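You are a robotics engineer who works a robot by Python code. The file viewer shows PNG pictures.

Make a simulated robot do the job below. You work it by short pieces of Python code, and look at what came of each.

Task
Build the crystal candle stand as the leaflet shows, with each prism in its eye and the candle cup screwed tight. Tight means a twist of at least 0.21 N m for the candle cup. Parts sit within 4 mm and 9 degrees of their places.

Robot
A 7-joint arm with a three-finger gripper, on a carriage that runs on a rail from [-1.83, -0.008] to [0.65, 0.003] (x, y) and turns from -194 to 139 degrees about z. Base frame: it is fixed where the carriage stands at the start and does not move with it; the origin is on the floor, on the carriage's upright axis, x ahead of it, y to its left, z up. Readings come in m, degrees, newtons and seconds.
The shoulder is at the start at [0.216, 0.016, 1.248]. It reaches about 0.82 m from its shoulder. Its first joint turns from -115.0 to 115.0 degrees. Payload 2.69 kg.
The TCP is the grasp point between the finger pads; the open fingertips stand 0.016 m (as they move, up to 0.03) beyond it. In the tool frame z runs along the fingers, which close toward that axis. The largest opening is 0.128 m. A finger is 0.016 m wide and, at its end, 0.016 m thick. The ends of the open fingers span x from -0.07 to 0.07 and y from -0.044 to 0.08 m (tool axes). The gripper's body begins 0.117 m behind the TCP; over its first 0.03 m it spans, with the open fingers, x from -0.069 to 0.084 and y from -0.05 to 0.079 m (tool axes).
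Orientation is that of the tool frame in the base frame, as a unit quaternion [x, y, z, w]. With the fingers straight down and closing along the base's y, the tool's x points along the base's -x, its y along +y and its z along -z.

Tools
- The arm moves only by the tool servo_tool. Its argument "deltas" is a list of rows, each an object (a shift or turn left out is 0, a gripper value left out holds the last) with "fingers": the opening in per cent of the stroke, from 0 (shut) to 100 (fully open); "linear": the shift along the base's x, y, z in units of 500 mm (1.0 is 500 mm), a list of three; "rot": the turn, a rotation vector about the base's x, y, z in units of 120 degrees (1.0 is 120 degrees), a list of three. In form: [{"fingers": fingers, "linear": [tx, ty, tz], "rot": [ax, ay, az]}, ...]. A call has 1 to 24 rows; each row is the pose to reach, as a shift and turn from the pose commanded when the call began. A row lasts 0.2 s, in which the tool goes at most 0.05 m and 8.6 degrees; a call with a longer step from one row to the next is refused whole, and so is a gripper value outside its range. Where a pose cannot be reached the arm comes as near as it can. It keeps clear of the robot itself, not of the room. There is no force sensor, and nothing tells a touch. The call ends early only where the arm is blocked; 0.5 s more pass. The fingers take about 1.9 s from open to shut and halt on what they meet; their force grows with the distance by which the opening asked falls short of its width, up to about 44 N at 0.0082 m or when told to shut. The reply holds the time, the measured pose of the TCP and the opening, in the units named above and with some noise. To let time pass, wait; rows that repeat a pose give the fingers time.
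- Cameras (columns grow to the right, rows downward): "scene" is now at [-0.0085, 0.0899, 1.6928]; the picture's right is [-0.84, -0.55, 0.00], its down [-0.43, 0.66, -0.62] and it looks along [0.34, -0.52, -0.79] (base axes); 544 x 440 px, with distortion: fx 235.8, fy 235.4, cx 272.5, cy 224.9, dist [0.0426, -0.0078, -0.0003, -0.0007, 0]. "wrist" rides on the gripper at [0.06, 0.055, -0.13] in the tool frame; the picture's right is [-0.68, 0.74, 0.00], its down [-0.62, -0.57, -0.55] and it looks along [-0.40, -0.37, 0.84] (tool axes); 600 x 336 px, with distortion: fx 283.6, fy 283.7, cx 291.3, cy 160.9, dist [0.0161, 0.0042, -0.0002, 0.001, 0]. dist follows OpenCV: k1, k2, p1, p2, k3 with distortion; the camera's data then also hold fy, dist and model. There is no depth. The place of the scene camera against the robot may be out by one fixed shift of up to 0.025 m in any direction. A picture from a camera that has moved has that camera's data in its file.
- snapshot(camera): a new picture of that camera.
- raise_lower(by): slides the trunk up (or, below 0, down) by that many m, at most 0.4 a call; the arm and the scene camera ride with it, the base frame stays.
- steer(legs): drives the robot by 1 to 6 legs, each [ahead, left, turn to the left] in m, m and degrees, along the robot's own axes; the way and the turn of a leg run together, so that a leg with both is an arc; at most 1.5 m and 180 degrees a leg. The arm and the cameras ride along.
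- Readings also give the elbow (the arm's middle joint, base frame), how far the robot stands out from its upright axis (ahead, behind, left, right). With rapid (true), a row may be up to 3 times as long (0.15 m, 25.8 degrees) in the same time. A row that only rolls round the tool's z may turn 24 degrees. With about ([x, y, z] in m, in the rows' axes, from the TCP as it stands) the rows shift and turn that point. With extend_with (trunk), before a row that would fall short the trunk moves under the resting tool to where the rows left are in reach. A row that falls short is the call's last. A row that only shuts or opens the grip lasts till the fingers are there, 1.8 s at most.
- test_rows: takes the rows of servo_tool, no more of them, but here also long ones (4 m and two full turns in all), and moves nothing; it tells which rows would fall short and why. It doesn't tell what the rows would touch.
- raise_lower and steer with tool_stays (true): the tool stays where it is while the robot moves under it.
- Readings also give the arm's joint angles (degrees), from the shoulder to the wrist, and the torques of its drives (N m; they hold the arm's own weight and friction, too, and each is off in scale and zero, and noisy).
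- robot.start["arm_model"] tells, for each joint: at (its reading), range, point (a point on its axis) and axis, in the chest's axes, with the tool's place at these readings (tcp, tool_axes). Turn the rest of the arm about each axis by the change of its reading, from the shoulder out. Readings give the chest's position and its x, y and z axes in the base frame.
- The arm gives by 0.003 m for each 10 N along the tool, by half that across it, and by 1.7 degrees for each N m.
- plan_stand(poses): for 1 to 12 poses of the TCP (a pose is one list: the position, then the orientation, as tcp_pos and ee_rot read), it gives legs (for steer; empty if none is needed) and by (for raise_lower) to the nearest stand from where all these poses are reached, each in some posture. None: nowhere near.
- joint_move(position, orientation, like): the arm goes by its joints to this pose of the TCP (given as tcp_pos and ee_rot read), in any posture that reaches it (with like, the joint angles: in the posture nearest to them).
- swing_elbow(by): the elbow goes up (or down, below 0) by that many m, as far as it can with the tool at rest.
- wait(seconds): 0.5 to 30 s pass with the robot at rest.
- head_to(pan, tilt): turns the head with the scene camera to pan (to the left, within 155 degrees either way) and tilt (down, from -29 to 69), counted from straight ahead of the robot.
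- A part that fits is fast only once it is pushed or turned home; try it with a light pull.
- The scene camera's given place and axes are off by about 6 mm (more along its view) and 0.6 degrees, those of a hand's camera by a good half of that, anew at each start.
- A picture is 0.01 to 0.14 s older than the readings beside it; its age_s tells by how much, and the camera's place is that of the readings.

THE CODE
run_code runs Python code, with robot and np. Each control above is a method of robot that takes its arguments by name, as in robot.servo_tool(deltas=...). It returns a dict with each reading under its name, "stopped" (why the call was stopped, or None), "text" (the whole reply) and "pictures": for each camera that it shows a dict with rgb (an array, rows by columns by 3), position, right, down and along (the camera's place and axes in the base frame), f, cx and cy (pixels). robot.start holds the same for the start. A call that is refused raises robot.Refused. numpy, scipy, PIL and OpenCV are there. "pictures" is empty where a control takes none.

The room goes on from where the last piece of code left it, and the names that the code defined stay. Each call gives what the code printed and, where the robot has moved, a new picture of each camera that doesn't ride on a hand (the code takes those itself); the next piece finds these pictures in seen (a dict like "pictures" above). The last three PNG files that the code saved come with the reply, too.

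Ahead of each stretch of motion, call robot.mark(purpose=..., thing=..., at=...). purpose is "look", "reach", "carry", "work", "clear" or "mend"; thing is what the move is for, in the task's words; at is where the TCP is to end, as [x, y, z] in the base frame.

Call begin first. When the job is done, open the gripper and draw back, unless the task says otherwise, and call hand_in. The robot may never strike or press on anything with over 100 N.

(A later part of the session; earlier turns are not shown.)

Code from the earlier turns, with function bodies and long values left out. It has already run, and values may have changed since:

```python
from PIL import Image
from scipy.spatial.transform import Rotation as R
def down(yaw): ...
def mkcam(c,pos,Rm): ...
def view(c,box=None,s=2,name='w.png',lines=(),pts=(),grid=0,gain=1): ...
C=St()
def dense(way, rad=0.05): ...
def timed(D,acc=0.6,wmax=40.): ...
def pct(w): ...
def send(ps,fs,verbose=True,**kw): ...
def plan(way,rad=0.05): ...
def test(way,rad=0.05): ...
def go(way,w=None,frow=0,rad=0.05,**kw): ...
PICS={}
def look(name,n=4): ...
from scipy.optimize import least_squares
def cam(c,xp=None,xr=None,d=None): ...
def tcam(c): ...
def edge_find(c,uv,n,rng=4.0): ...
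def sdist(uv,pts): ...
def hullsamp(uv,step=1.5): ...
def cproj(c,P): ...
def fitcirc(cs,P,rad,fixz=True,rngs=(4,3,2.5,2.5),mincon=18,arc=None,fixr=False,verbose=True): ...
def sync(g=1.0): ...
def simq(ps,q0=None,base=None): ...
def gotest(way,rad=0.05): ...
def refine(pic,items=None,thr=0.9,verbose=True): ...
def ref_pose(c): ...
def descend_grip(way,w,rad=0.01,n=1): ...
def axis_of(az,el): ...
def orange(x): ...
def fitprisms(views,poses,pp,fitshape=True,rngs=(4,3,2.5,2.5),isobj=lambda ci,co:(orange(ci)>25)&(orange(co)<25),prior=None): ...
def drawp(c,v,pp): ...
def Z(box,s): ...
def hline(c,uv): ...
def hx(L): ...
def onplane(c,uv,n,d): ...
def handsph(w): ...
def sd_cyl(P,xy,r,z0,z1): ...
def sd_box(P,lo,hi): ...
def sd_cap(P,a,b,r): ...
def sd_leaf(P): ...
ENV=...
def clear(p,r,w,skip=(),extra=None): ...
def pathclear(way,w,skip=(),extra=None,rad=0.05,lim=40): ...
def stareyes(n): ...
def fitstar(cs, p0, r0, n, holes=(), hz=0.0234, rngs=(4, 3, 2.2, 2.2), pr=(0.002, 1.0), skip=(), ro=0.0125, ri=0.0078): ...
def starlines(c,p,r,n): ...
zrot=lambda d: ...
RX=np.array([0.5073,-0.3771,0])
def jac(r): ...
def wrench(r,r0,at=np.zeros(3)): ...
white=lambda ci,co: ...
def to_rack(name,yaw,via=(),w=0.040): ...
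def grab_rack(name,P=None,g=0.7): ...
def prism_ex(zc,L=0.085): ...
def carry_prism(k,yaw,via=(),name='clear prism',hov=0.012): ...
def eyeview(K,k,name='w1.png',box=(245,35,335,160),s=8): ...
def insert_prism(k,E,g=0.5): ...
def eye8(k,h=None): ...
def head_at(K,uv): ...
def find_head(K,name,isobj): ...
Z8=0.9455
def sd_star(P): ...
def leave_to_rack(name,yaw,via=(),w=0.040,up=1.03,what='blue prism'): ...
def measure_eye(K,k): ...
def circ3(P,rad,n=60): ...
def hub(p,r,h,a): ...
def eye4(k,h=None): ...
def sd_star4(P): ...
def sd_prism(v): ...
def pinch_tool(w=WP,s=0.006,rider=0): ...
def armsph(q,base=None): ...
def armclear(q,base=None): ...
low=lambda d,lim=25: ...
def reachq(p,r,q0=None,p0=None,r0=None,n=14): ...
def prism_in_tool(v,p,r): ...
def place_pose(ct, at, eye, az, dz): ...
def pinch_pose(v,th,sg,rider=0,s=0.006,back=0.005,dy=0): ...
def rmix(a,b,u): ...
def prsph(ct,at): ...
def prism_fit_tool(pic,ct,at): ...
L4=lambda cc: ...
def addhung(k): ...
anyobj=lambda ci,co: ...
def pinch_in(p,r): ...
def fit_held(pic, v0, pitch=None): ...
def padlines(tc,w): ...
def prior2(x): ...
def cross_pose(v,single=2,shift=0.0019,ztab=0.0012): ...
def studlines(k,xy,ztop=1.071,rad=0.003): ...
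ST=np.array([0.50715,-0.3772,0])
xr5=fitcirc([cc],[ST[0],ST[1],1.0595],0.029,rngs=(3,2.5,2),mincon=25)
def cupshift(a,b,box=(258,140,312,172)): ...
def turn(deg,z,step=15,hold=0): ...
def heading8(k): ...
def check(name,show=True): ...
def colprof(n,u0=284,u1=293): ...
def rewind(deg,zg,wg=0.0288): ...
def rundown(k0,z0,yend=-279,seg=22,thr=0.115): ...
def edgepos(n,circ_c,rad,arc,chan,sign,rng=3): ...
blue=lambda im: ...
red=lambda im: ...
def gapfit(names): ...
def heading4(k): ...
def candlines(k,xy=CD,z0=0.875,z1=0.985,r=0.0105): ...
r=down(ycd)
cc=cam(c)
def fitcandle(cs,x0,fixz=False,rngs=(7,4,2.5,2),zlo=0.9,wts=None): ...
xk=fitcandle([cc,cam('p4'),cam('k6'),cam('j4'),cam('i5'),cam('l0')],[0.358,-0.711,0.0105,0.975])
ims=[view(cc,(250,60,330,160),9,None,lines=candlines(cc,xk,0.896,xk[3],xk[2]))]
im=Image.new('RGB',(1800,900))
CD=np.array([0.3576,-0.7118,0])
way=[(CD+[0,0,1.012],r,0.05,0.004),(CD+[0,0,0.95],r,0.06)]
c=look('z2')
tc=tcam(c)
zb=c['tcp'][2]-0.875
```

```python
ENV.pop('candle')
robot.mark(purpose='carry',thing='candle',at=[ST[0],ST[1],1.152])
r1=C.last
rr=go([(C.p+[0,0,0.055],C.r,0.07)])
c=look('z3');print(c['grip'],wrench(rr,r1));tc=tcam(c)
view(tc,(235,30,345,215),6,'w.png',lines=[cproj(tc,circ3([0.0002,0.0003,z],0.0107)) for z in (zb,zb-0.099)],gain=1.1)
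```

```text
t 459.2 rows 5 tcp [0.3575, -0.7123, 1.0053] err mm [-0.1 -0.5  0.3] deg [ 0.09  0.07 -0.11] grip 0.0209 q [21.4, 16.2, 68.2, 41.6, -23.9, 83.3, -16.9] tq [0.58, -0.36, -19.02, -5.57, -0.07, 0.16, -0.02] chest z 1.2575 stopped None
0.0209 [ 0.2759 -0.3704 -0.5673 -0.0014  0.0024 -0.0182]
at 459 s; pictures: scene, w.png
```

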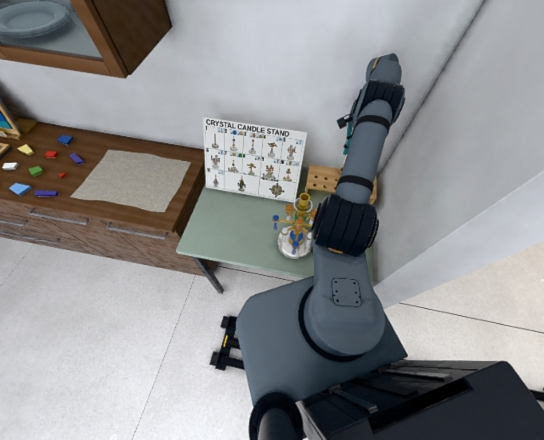

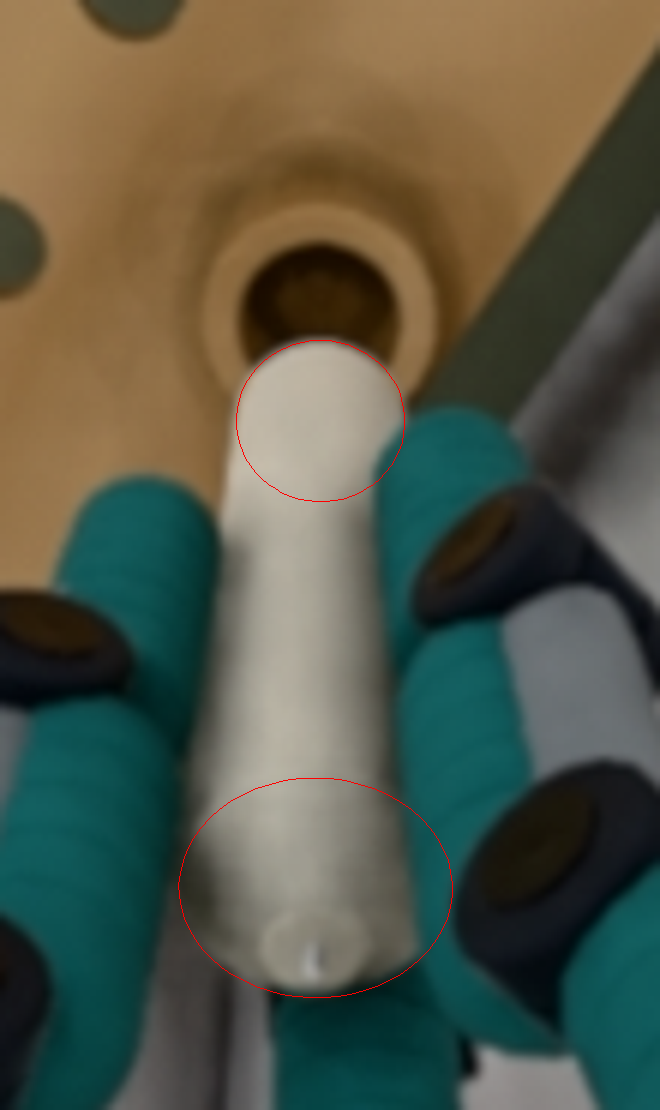

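```python
hk=np.array([0.0002,0.0003,0.0743]);rp=down(-90);T=ST-rp.apply(hk)*[1,1,0]
EXK=np.array([[0,0,z,0.011] for z in np.linspace(-0.02,0.064,10)])
way=[(np.array([0.375,-0.665,1.11]),C.r,0.2,0.05),(np.array([0.46,-0.47,1.205]),rmix(C.r,rp,0.8),0.22,0.06),(T+[-0.004,-0.008,1.2],rp,0.18,0.008),(T+[0,0,1.19],rp,0.06,0.003),(T+[0,0,1.179],rp,0.04)]
pc=pathclear(way,0.021,extra=EXK);print(pc);gotest(way+[(T+[0,0,1.148],rp)]);print(simq(plan(way))[-1])
go(way)
c=look('z4');print(c['grip']);tc=tcam(c)
cc=refine('z4');pp_,rr_=ref_pose(c);print(pp_,(pp_+rr_.apply(hk)-ST)*1e3)
k0=cam('z0');a=fitcirc([k0],[ST[0],ST[1],1.0975],0.0117,rngs=(3,2.5,2),mincon=15)
im0=view(k0,(255,80,320,145),10,None,gain=1.5,lines=[cproj(k0,circ3(a[:3],a[3])),cproj(k0,circ3(a[:3]-[0,0,0.02],a[3]))])
im1=view(cc,(250,50,330,130),10,None,gain=1.1,lines=[cproj(tc,circ3(hk,0.0107)),cproj(cc,circ3([ST[0],ST[1],1.0975],0.0117)),cproj(cc,circ3([ST[0],ST[1],1.0975],0.016))])
im=Image.new('RGB',(1450,800));im.paste(im0,(0,0));im.paste(im1,(650,0));im.save('w.png')
```

```text
{'cup': 5.0, 'back': 8.2, 'rod': 32.0}
(array([-14.,  46.,  -8., 129., -19.,  70., -21.]), True)
t 462.7 rows 15 tcp [0.5072, -0.3763, 1.1804] err mm [0.3 1.1 1.4] deg [-0.32 -0.   -0.  ] grip 0.0209 q [-16.3, 48.7, -7.5, 127.8, -19.3, 69.8, -22.0] tq [0.07, 0.17, -5.36, -5.1, 0.02, -0.05, 0.01] chest z 1.258 stopped None
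0.0209
z4 10 adj mm [ 0.03 -0.19 -0.29] deg [0.03 0.17 0.02] rms 0.16
[ 0.5072 -0.3765  1.1801] [   0.1608    0.5256 1105.8128]
circle [ 0.507  -0.3787  1.0975] dia mm 23.0 rms 0.11 n 72
at 463 s; pictures: scene, w.png
```

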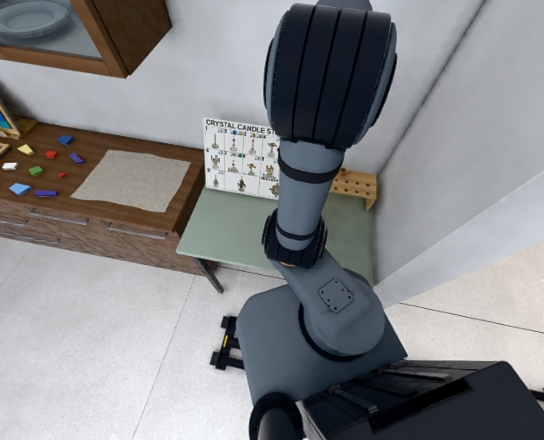

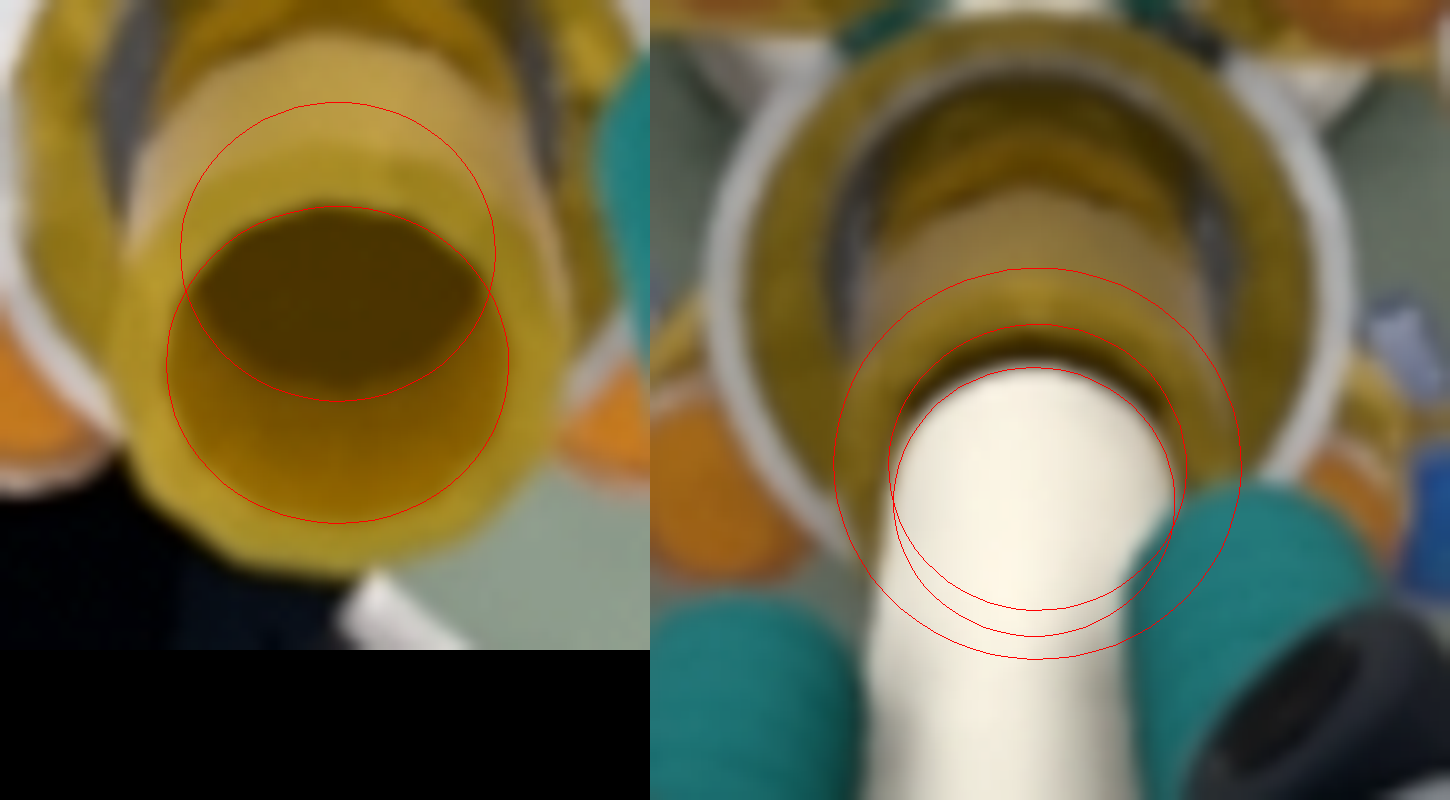

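```python
a4=fitcirc([cc],[ST[0],ST[1],1.0975],0.0115,rngs=(2,1.6,1.6),mincon=15,fixr=True,arc=(-5,100))
d4=fitcirc([cc],xr5[:3],0.029,rngs=(3,2.5,2),mincon=20,fixr=True)
d0=fitcirc([k0],xr5[:3],0.029,rngs=(3,2.5,2),mincon=20,fixr=True)
b4=fitcirc([tc],hk,0.0107,rngs=(2,1.6,1.6),mincon=25,arc=(-40,125))
b3=fitcirc([tcam('z3')],hk,0.0107,rngs=(2,1.6,1.6),mincon=25,arc=(-40,125))
print('cup-dish in z0',(a[:2]-d0[:2])*1e3,' in z4',(a4[:2]-d4[:2])*1e3)
print('candle foot',(pp_+rr_.apply(b4[:3])),'cup',a4[:3])
```

```text
circle [ 0.5068 -0.3771  1.0975] dia mm 23.0 rms 0.1 n 50
circle [ 0.5068 -0.3764  1.0595] dia mm 58.0 rms 0.23 n 55
circle [ 0.5069 -0.3778  1.0595] dia mm 58.0 rms 0.28 n 55
circle [0.0003 0.0002 0.0743] dia mm 21.4 rms 0.03 n 50
circle [0.0002 0.0002 0.0743] dia mm 21.4 rms 0.06 n 50
cup-dish in z0 [ 0.0495 -0.9243]  in z4 [-0.0257 -0.7243]
candle foot [ 0.5073 -0.3766  1.1058] cup [ 0.5068 -0.3771  1.0975]
at 463 s; pictures: none, as the robot has not moved
```

```python
T3=C.p*[1,1,0]+[-0.0004,-0.0004,0]
r1=C.last
rr=go([(T3+[0,0,1.175],rp,0.02),(T3+[0,0,1.163],rp,0.02)],rad=0.002)
c=look('z5');print(c['grip'],wrench(rr,r1));tc=tcam(c)
cc=refine('z5');pp_,rr_=ref_pose(c);print(pp_,(pp_+rr_.apply(hk)-ST)*1e3)
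view(cc,(235,40,345,215),6,'w.png',gain=1.0,lines=[cproj(tc,circ3([0.0002,0.0003,zb-0.099],0.0107)),cproj(cc,circ3(a4[:3],0.0115))])
```

```text
t 464.0 rows 5 tcp [0.5068, -0.3786, 1.1638] err mm [ 0.3 -0.8  0.8] deg [-0.24  0.08  0.08] grip 0.0209 q [-16.4, 49.1, -5.8, 130.4, -17.6, 64.6, -20.6] tq [-0.53, 0.54, -6.35, -4.73, 0.05, 0.01, 0.03] chest z 1.258 stopped None
0.0209 [-0.056  -0.4176 -0.8061  0.0086  0.0008  0.0209]
z5 11 adj mm [-0.23 -0.09 -0.32] deg [ 0.08  0.12 -0.05] rms 0.14
[ 0.5066 -0.3787  1.1635] [  -0.5371   -1.4899 1089.1829]
at 464 s; pictures: scene, w.png
```

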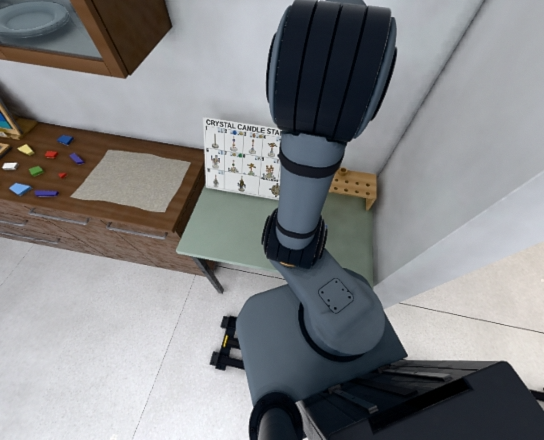

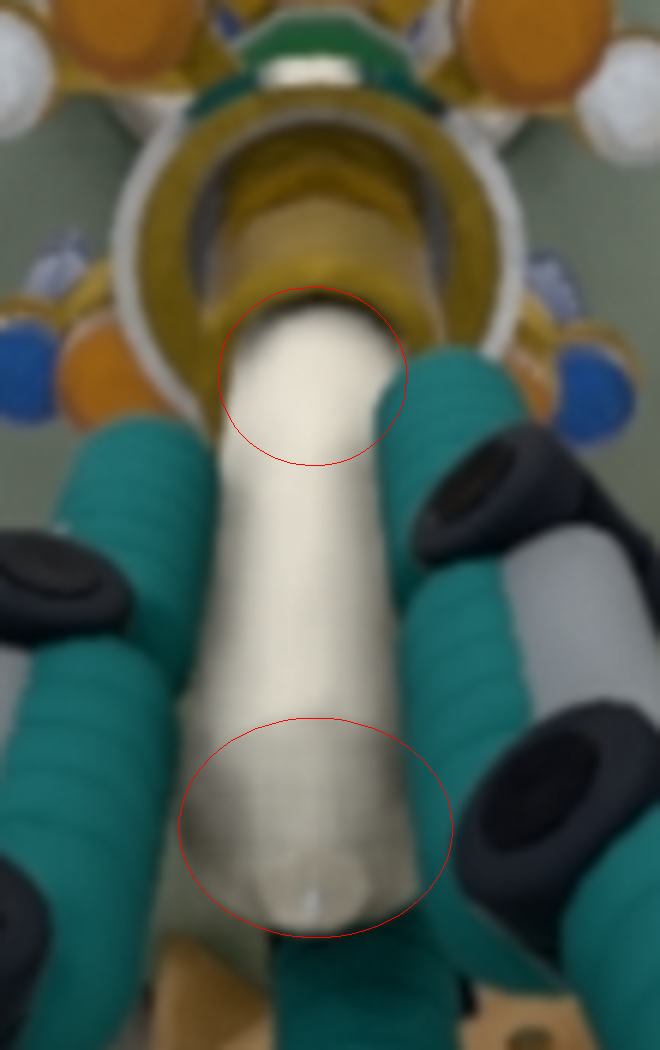

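```python
r1=C.last
rr=go([(T3+[0.0001,0.0004,1.1495],rp,0.02)],rad=0.002)
c=look('z6');print(c['grip'],wrench(rr,r1),cupshift('z5','z6',(262,165,312,200)));tc=tcam(c)
cc=refine('z6');pp_,rr_=ref_pose(c);print(pp_,(pp_+rr_.apply(hk)-ST)*1e3)
view(cc,(235,40,345,215),6,'w.png',gain=1.0,lines=[cproj(tc,circ3([0.0002,0.0003,zb-0.099],0.0107)),cproj(cc,circ3(a4[:3],0.0115))])
```

```text
t 465.0 rows 4 tcp [0.5061, -0.3774, 1.1516] err mm [-0.5 -0.   2.1] deg [-0.32 -0.   -0.  ] grip 0.0209 q [-16.7, 49.5, -4.6, 132.4, -16.4, 60.7, -19.5] tq [-0.18, 0.49, -5.1, -3.81, 0.04, 0.07, 0.0] chest z 1.2581 stopped None
0.0209 [ 0.0103 -0.2085  4.5526 -0.0031  0.0041 -0.0264] (array([0.06, 0.1 ], dtype=float32), 0.996)
z6 11 adj mm [-0.01 -0.26 -0.14] deg [-0.02  0.13  0.02] rms 0.15
[ 0.5061 -0.3777  1.1515] [  -0.9374   -0.7002 1077.1606]
at 465 s; pictures: scene, w.png
```

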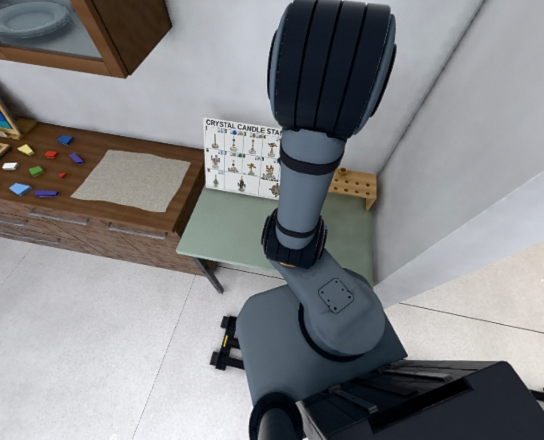

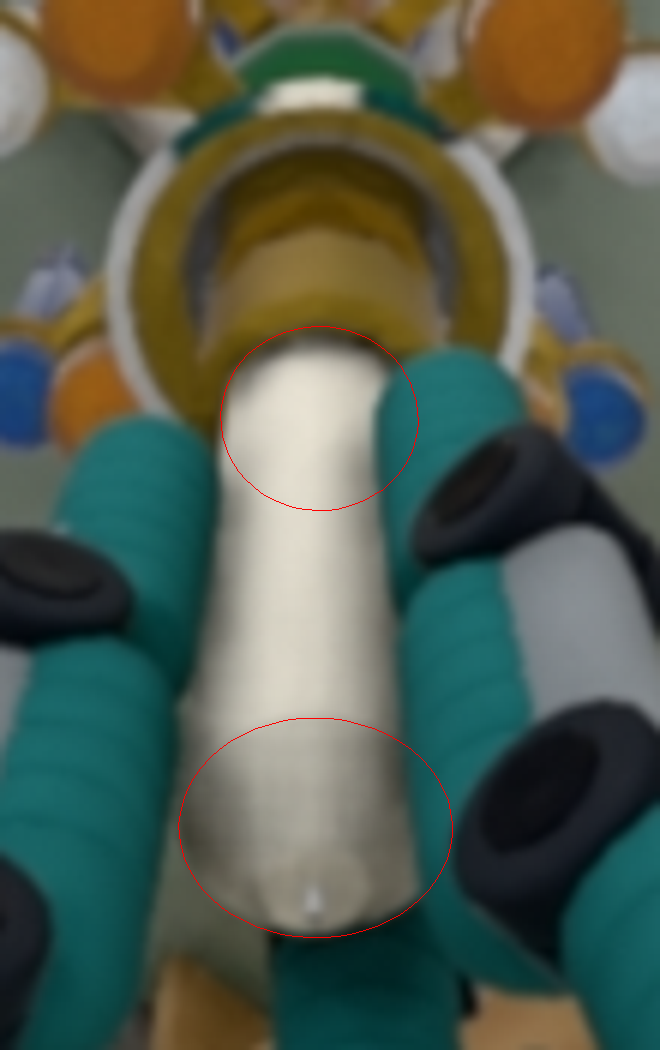

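```python
r2=C.last
rr=go([(C.p-[0,0,0.0028],rp,0.01)])
c=look('z7');print(c['grip'],wrench(rr,r1),cupshift('z6','z7',(262,165,312,200)),cupshift('z6','z7',(250,55,325,92)));tc=tcam(c)
cc=refine('z7');pp_,rr_=ref_pose(c);print(pp_,(pp_+rr_.apply(hk)-ST)*1e3)
view(cc,(235,40,345,215),6,'w.png',gain=1.0,lines=[cproj(tc,circ3([0.0002,0.0003,zb-0.099],0.0107)),cproj(cc,circ3(a4[:3],0.0115))])
```

```text
t 465.7 rows 2 tcp [0.5059, -0.3773, 1.1514] err mm [-0.7  0.1  4.7] deg [-0.49  0.   -0.  ] grip 0.0209 q [-16.7, 49.5, -4.6, 132.5, -16.3, 60.4, -19.5] tq [0.04, 0.35, -2.31, -1.86, 0.02, -0.12, 0.04] chest z 1.2564 stopped None
0.0209 [ 0.1978  0.7976 16.4801 -0.0055  0.      0.0098] (array([0.13, 0.19], dtype=float32), 0.997) (array([-0.2 , -0.22], dtype=float32), 0.982)
z7 11 adj mm [ 0.07 -0.26 -0.01] deg [-0.05  0.09  0.03] rms 0.14
[ 0.506  -0.3776  1.1514] [  -0.9952   -0.8527 1077.0869]
at 466 s; pictures: scene, w.png
```

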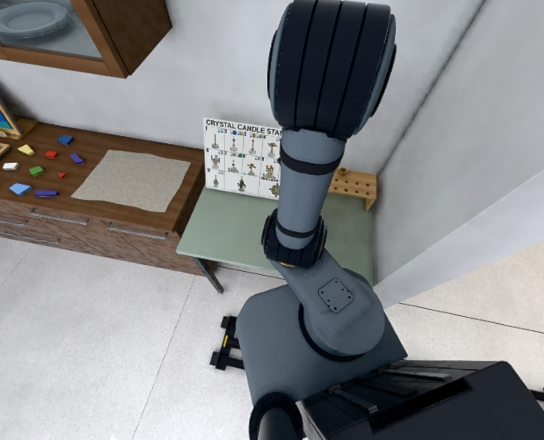

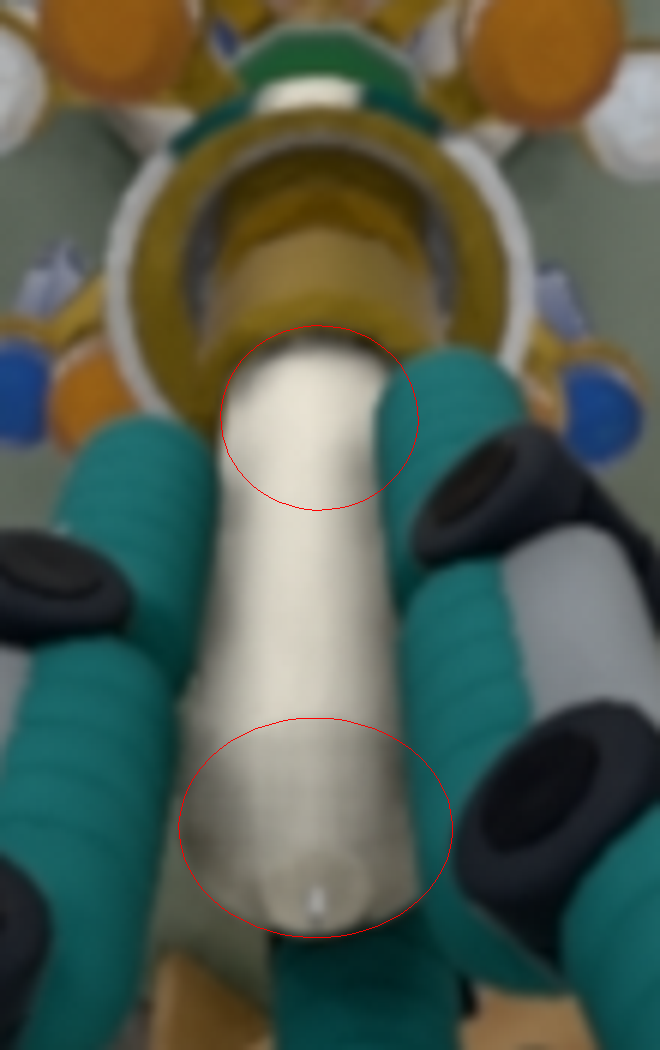

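```python
ims=[]
for n in ('q1','q2','r1','v4'):
    tc=tcam(n);a_=fitcirc([tc],[0,0,0.0065],0.0118,rngs=(3,2,2),mincon=12,verbose=False)
    # rim height from the cup being on the tool's axis
    cam0=np.array(tc['position']);s_=((np.array([0.0002,0.0003])-cam0[:2])@(a_[:2]-cam0[:2]))/((a_[:2]-cam0[:2])@(a_[:2]-cam0[:2]));P=cam0+s_*(a_[:3]-cam0);rr_=a_[3]*s_
    es=[(d,round(edgepos(n,P+[0,0,d*1e-3],rr_,(190,255),red,1,rng=4),2)) for d in (20,22)]
    print(n,P.round(4),round(rr_*2e3,1),es)
    ims.append(view(tc,(260,118,320,172),12,None,gain=1.8,lines=[cproj(tc,circ3(P,rr_)),cproj(tc,circ3(P+[0,0,0.0204],rr_))]))
im=Image.new('RGB',(1440,1296))
for i,m in enumerate(ims): im.paste(m,(i%2*720,i//2*648))
im.save('w0.png')
```

```text
q1 [-0.      0.0005  0.0057] 23.7 [(20, np.float64(-1.36)), (22, np.float64(0.16))]
q2 [0.     0.0005 0.0056] 23.7 [(20, np.float64(-1.3)), (22, np.float64(0.29))]
r1 [0.0001 0.0004 0.0054] 23.5 [(20, np.float64(-0.99)), (22, np.float64(0.6))]
v4 [0.0001 0.0004 0.0052] 23.5 [(20, np.float64(-0.91)), (22, np.float64(0.67))]
at 466 s; pictures: w0.png
```

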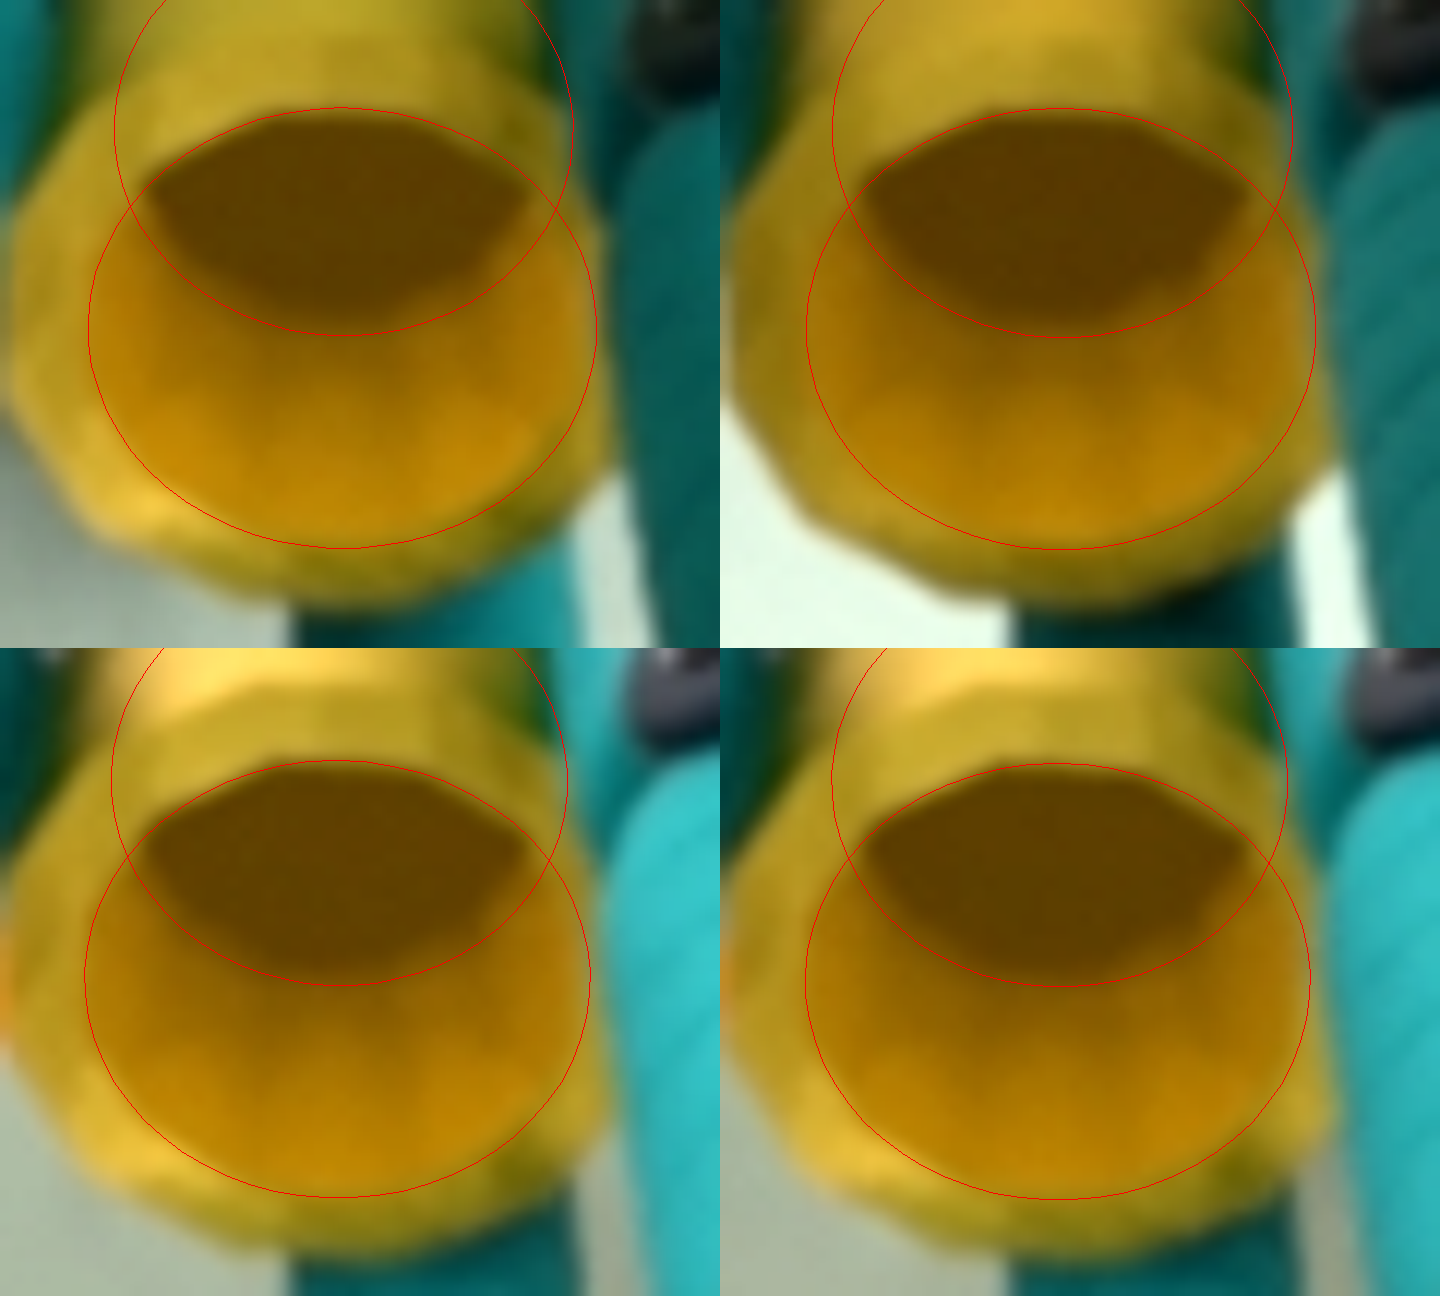

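```python
rr=go([(C.p*[1,1,0]+[0,0,1.1528],rp,0.012)])
c=look('z8');print(c['grip'],wrench(rr,r1),cupshift('z6','z8',(262,165,312,200)),cupshift('z6','z8',(250,55,325,92)));tc=tcam(c)
cc=refine('z8');pp_,rr_=ref_pose(c);print(pp_,(pp_+rr_.apply(hk)-ST)*1e3)
```

```text
t 466.8 rows 3 tcp [0.5067, -0.3771, 1.1535] err mm [0.1 0.3 0.7] deg [-0.32 -0.   -0.  ] grip 0.0209 q [-16.6, 49.4, -4.8, 132.2, -16.6, 61.2, -19.7] tq [0.09, -0.17, -6.49, -5.24, -0.04, 0.14, -0.02] chest z 1.2579 stopped None
0.0209 [ 0.0934 -0.6017 -2.7257 -0.0062 -0.0063 -0.0572] (array([0.11, 0.37], dtype=float32), 0.995) (array([ 0.12, -0.21], dtype=float32), 0.988)
z8 11 adj mm [-0.19 -0.29 -0.34] deg [ 0.03  0.18 -0.04] rms 0.15
[ 0.5065 -0.3774  1.1532] [  -0.5814   -0.3664 1078.8609]
at 467 s; pictures: scene
```

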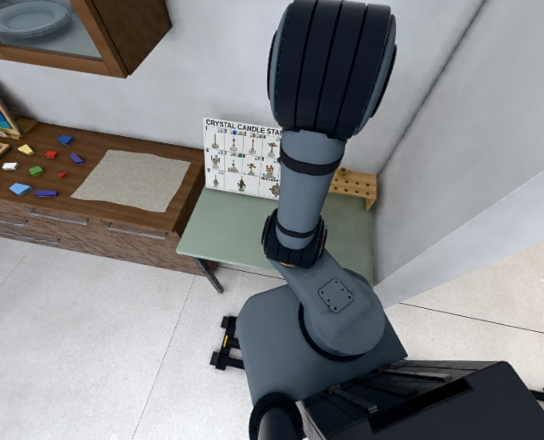

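```python
robot.mark(purpose='work',thing='candle',at=[T3[0],T3[1],1.1514])
T4=C.p*[1,1,0]+[0.0001,0,0]
ps=plan([(T4+[0,0,1.181],rp,0.05)]);send(ps,[pct(0.014)]*len(ps))
c=look('z9');cc=refine('z9');pp_,rr_=ref_pose(c);tc=tcam(c)
a9=fitcirc([cc],[ST[0],ST[1],1.0975],0.0115,rngs=(2,1.6,1.6),mincon=15,fixr=True,arc=(-5,100))
b9=fitcirc([tc],hk,0.0107,rngs=(2,1.6,1.6),mincon=25,arc=(-40,125))
e9=(pp_+rr_.apply(b9[:3])-a9[:3]);print('foot - cup',e9*1e3,c['grip'])
view(cc,(235,40,345,215),6,'w.png',gain=1.0,lines=[cproj(tc,circ3(b9[:3],b9[3])),cproj(cc,circ3(a9[:3],0.0115))])
```

```text
t 468.1 rows 4 tcp [0.5069, -0.3767, 1.1809] err mm [ 0.2  0.7 -0.1] deg [ 0.08  0.24 -0.  ] grip 0.021 q [-15.8, 48.1, -7.4, 127.3, -19.8, 70.8, -22.2] tq [0.21, 0.22, -5.66, -4.94, 0.05, -0.02, 0.03] chest z 1.258 stopped None
z9 10 adj mm [-0.15 -0.27 -0.01] deg [-0.06  0.11 -0.05] rms 0.13
circle [ 0.5076 -0.377   1.0975] dia mm 23.0 rms 0.07 n 50
circle [0.0005 0.0002 0.0743] dia mm 21.5 rms 0.03 n 50
foot - cup [-1.0438  0.5349  9.091 ] 0.021
at 468 s; pictures: scene, w.png
```

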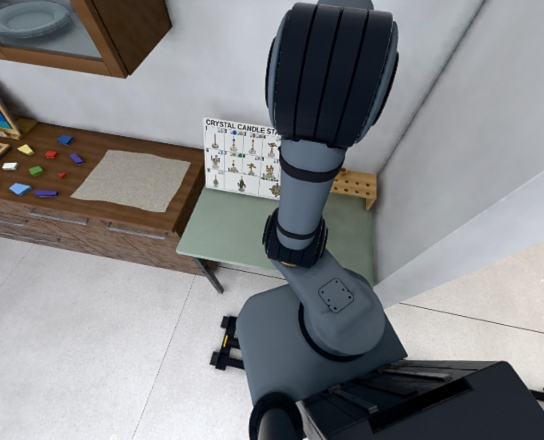

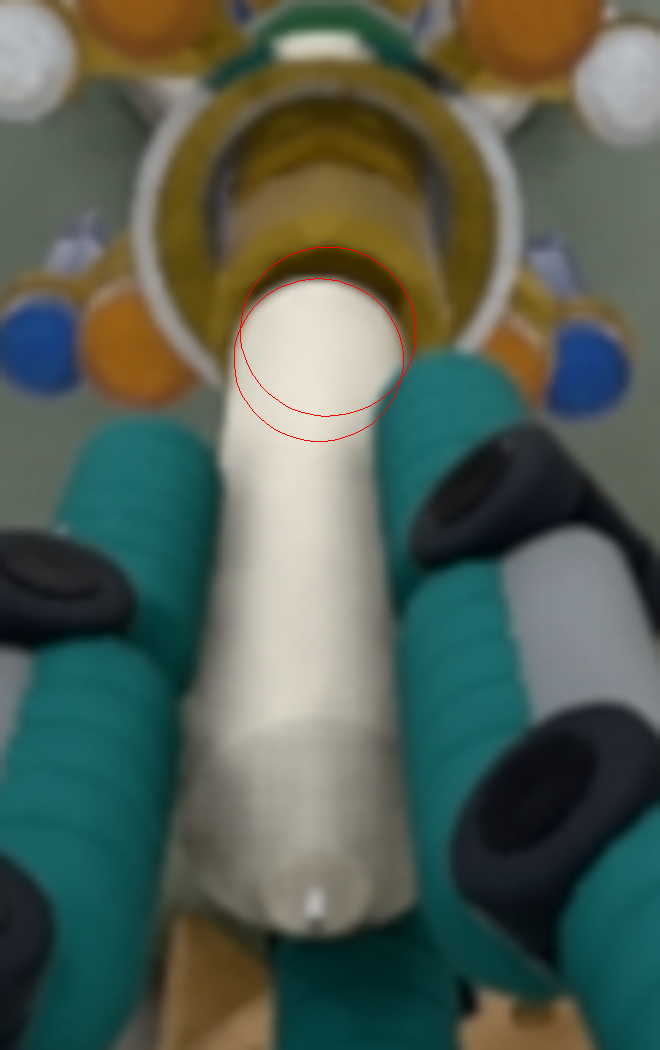

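```python
T5=C.p*[1,1,0]+[0.0007,-0.0003,0];r1=C.last
rr=go([(T5+[0,0,1.176],rp,0.02),(T5+[0,0,1.166],rp,0.02)],rad=0.002);w_=wrench(rr,r1);print(w_)
if w_[2]<8 and rr['tcp_pos'][2]<1.168:
    r2=C.last
    rr=go([(T5+[0,0,1.153],rp,0.02)]);print(wrench(rr,r2))
c=look('za');cc=refine('za');pp_,rr_=ref_pose(c);print(pp_,(pp_+rr_.apply(hk)-ST)*1e3,cupshift('z9','za',(262,165,312,200)))
```

```text
t 469.3 rows 4 tcp [0.5069, -0.3788, 1.1672] err mm [-0.5 -1.1  1.2] deg [-0.24  0.24 -0.  ] grip 0.021 q [-16.2, 48.6, -6.3, 129.9, -18.0, 65.7, -20.6] tq [-0.45, 0.16, -6.29, -5.11, -0.03, 0.14, 0.01] chest z 1.258 stopped None
[ 0.1283 -0.9275 -2.6713  0.0029 -0.0084 -0.0271]
t 470.4 rows 4 tcp [0.5084, -0.3776, 1.1541] err mm [1.  0.1 1.1] deg [-0.16  0.16 -0.  ] grip 0.021 q [-16.5, 49.0, -4.8, 132.2, -16.6, 61.2, -19.3] tq [-0.35, 0.28, -6.48, -4.75, 0.04, -0.02, 0.0] chest z 1.258 stopped None
[-0.2073  0.6878  1.851   0.0036  0.0049 -0.0058]
za 11 adj mm [-0.23 -0.51 -0.3 ] deg [-0.02  0.1  -0.08] rms 0.15
[ 0.5082 -0.3781  1.1538] [   0.9752   -0.9451 1079.5037] (array([-0.08, -0.01], dtype=float32), 0.988)
at 470 s; pictures: scene
```

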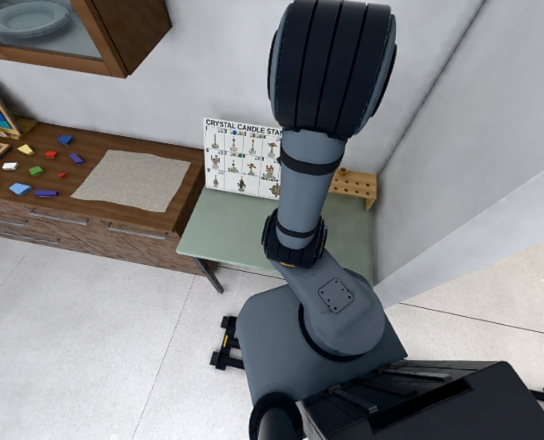

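```python
r2=C.last
rr=go([(T5+[-0.0003,0.0002,1.1435],rp,0.015)])
c=look('zb');cc=refine('zb');pp_,rr_=ref_pose(c);print(wrench(rr,r2),pp_,(pp_+rr_.apply(hk)-ST)*1e3,cupshift('za','zb',(262,165,312,200)))
view(cc,(235,40,345,215),6,'w.png',gain=1.0)
```

```text
t 471.6 rows 4 tcp [0.5081, -0.3778, 1.1518] err mm [ 1.  -0.3  8.3] deg [-0.57 -0.08 -0.  ] grip 0.021 q [-16.5, 49.0, -4.6, 132.6, -16.1, 60.1, -19.1] tq [0.64, 0.26, -0.29, -0.52, -0.09, -0.27, 0.01] chest z 1.257 stopped None
t: 471.6
tcp_pos: [0.5081, -0.3778, 1.1518]
ee_rot: [0.707, 0.707, -0.003, 0.004]
grip_width: 0.021
joint angles: [-16.5, 49.0, -4.6, 132.6, -16.1, 60.1, -19.1]
joint torques: [0.64, 0.26, -0.29, -0.52, -0.09, -0.27, 0.01]
elbow: [0.5166, -0.172, 1.5481]
joints allow a turn about the tool's z of: [200.0, -180.0]
trunk travel left (down, up): [-0.874, 0.116]
robot x, y, heading: [0.3753, -0.0001, -60.5]
stands out: [0.464, 1.291, 0.482, 2.165]
chest position: [0.3756, 0.0033, 1.257]
chest axes: [[0.4944, -0.8692, 0.0014], [0.8692, 0.4944, -0.0004], [-0.0004, 0.0014, 1.0]]
head pan, tilt: [-17.9, 60.1]
Traceback (most recent call last):
  File "code218", line 3, in <module>
    rr=go([(T5+[-0.0003,0.0002,1.1435],rp,0.015)])
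  File "code9", line 67, in go
    return send(ps,fs,**kw)
  File "code9", line 56, in send
    print(r['text']); raise RuntimeError('move fell short')
                      ^^^^^^^^^^^^^^^^^^^^^^^^^^^^^^^^^^^^^
RuntimeError: move fell short
at 472 s; pictures: scene
```

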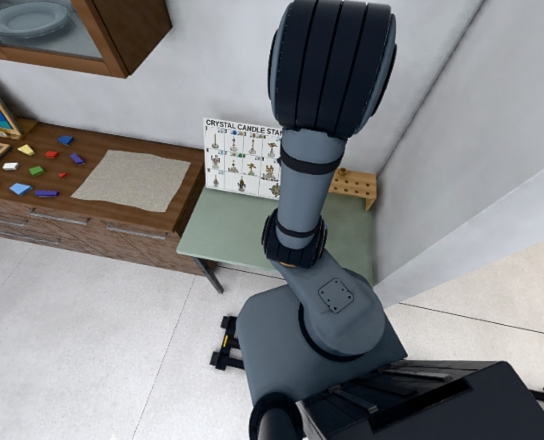

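```python
p_=C.p*[1,1,0]+[0,0,1.1495];top=p_*[1,1,0]+[0,0,1.23]
gotest([(p_,rp),(top,rp)])
robot.mark(purpose='clear',thing='candle',at=list(top))
D=timed(dense([(p_,rp),(top,rp,0.12)]))
ps=[(p_,rp)]*5+D;fs=[C.f]*3+[pct(0.06)]*(2+len(D))
send(ps,fs)
c=look('zc');cc=refine('zc')
ENV['candle']=lambda P: sd_cyl(P,ST,0.0125,1.077,1.19)
view(cc,None,2,'w.png',lines=candlines(cc,ST,1.0975,1.176,0.0107))
```

```text
t 474.7 rows 10 tcp [0.5077, -0.3775, 1.2305] err mm [0.6 0.  0.5] deg [-0.    0.32 -0.08] grip 0.06 q [-14.0, 45.3, -10.8, 118.2, -25.3, 86.3, -26.8] tq [0.58, -0.05, -5.01, -5.6, -0.06, 0.19, -0.03] chest z 1.2581 stopped None
zc 12 adj mm [-0.02 -0.2  -0.42] deg [ 0.06 -0.02 -0.03] rms 0.14
at 475 s; pictures: scene, w.png
```

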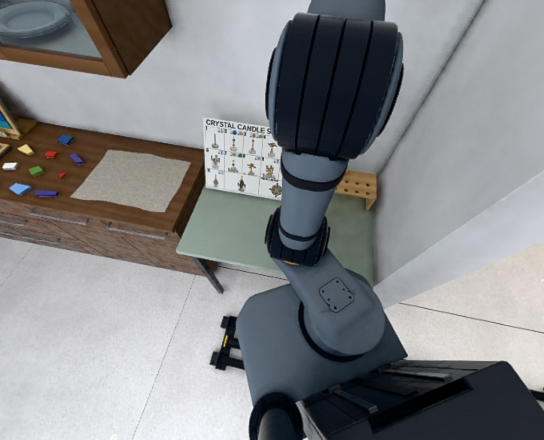

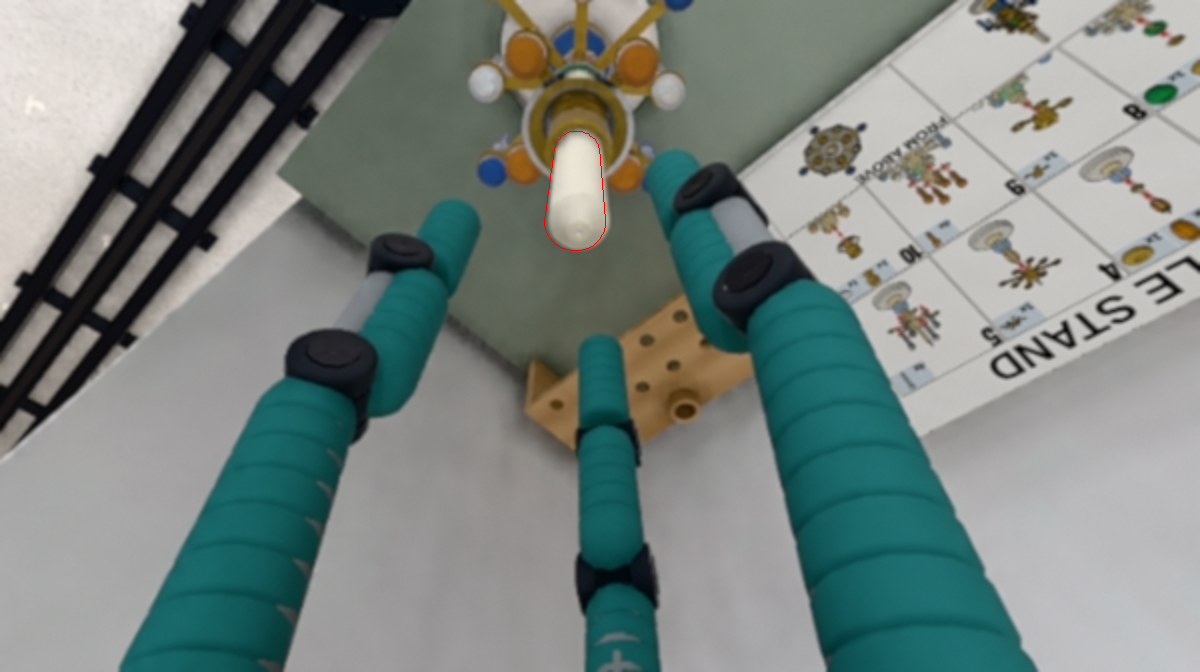

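```python
azc=0.0
r=R.from_rotvec(np.array([0,1.,0])*np.radians(27))*down(-137+azc-8)
print(r.apply([0,0,1.]))
pf=np.array([0.735,-0.34,1.14])
k=mkcam(PICS['zc'],pf+r.apply(C.xp),(r*C.xr).as_matrix())
print(cproj(k,np.array([[ST[0],ST[1],z] for z in (0.78,0.95,1.05,1.19)])))
way=[(np.array([0.62,-0.36,1.235]),rmix(C.r,r,0.45),0.22,0.05),(pf,r,0.2)]
pc=pathclear(way,0.128,lim=80);print(pc);o=simq(plan(way));print(o[-1],armsph(o[-1][0])[[5,11,17],:3]);test(way)
```

```text
[-0.454  0.    -0.891]
[[311.4264  47.6725]
 [322.2074 120.7325]
 [330.7641 178.1316]
 [347.427  288.4633]]
{'candle': 43.0}
(array([-51.,  32.,  33.,  89., -47.,  96.,  81.]), True) [[ 0.6992 -0.1993  1.4799]
 [ 0.7605 -0.2536  1.4701]
 [ 0.8612 -0.3426  1.386 ]]
10 every row is in reach
at 475 s; pictures: scene
```

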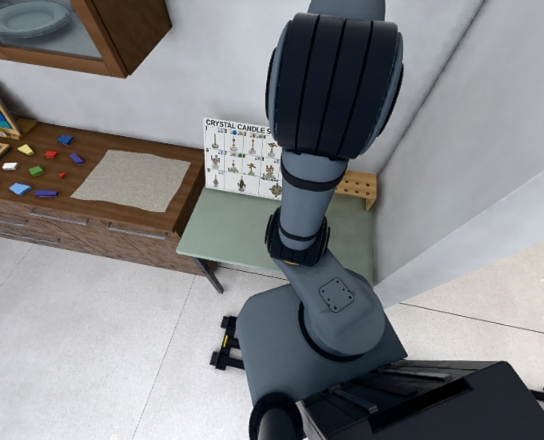

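```python
pf=np.array([0.735,-0.40,1.14]);r=R.from_rotvec(np.array([0,1.,0])*np.radians(27))*down(-137-4)
k=mkcam(PICS['zc'],pf+r.apply(C.xp),(r*C.xr).as_matrix());print(cproj(k,np.array([[ST[0],ST[1],z] for z in (0.78,0.95,1.05,1.19)])))
way=[(np.array([0.62,-0.385,1.235]),rmix(C.r,r,0.45),0.22,0.05),(pf,r,0.2)]
gotest(way);print(pathclear(way,0.06,lim=80))
robot.mark(purpose='clear',thing='crystal candle stand',at=list(pf))
go(way,w=0.128,frow=2)
c=look('fin1',8);cc=cam(c);print(c['grip'])
im=view(cc,(150,0,430,336),5,None,gain=1.1).rotate(180);im.save('w.png')
L=candlines(cc,ST,1.0975,1.176,0.0107)+[cproj(cc,circ3([ST[0],ST[1],1.0595],0.029)),cproj(cc,circ3([ST[0],ST[1],0.815],0.069))]+L4(cc)+starlines(cc,np.r_[RX[:2],Z8],R.identity(),8)[:-1]
im=view(cc,(150,0,430,336),5,None,gain=1.1,lines=L).rotate(180);im.save('w0.png')
```

```text
[[277.8687  51.4495]
 [278.9162 124.9463]
 [279.7444 182.5084]
 [281.3487 292.6883]]
{'candle': 17.3}
t 477.0 rows 9 tcp [0.7354, -0.399, 1.1399] err mm [ 0.4  1.  -0.1] deg [-0.26  0.14  0.13] grip 0.128 q [-43.2, 27.2, 38.5, 77.7, -50.4, 101.4, 70.6] tq [0.08, 0.49, -15.3, -4.55, -0.47, 0.29, 0.03] chest z 1.2581 stopped None
0.128
at 477 s; pictures: scene, w.png, w0.png
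```

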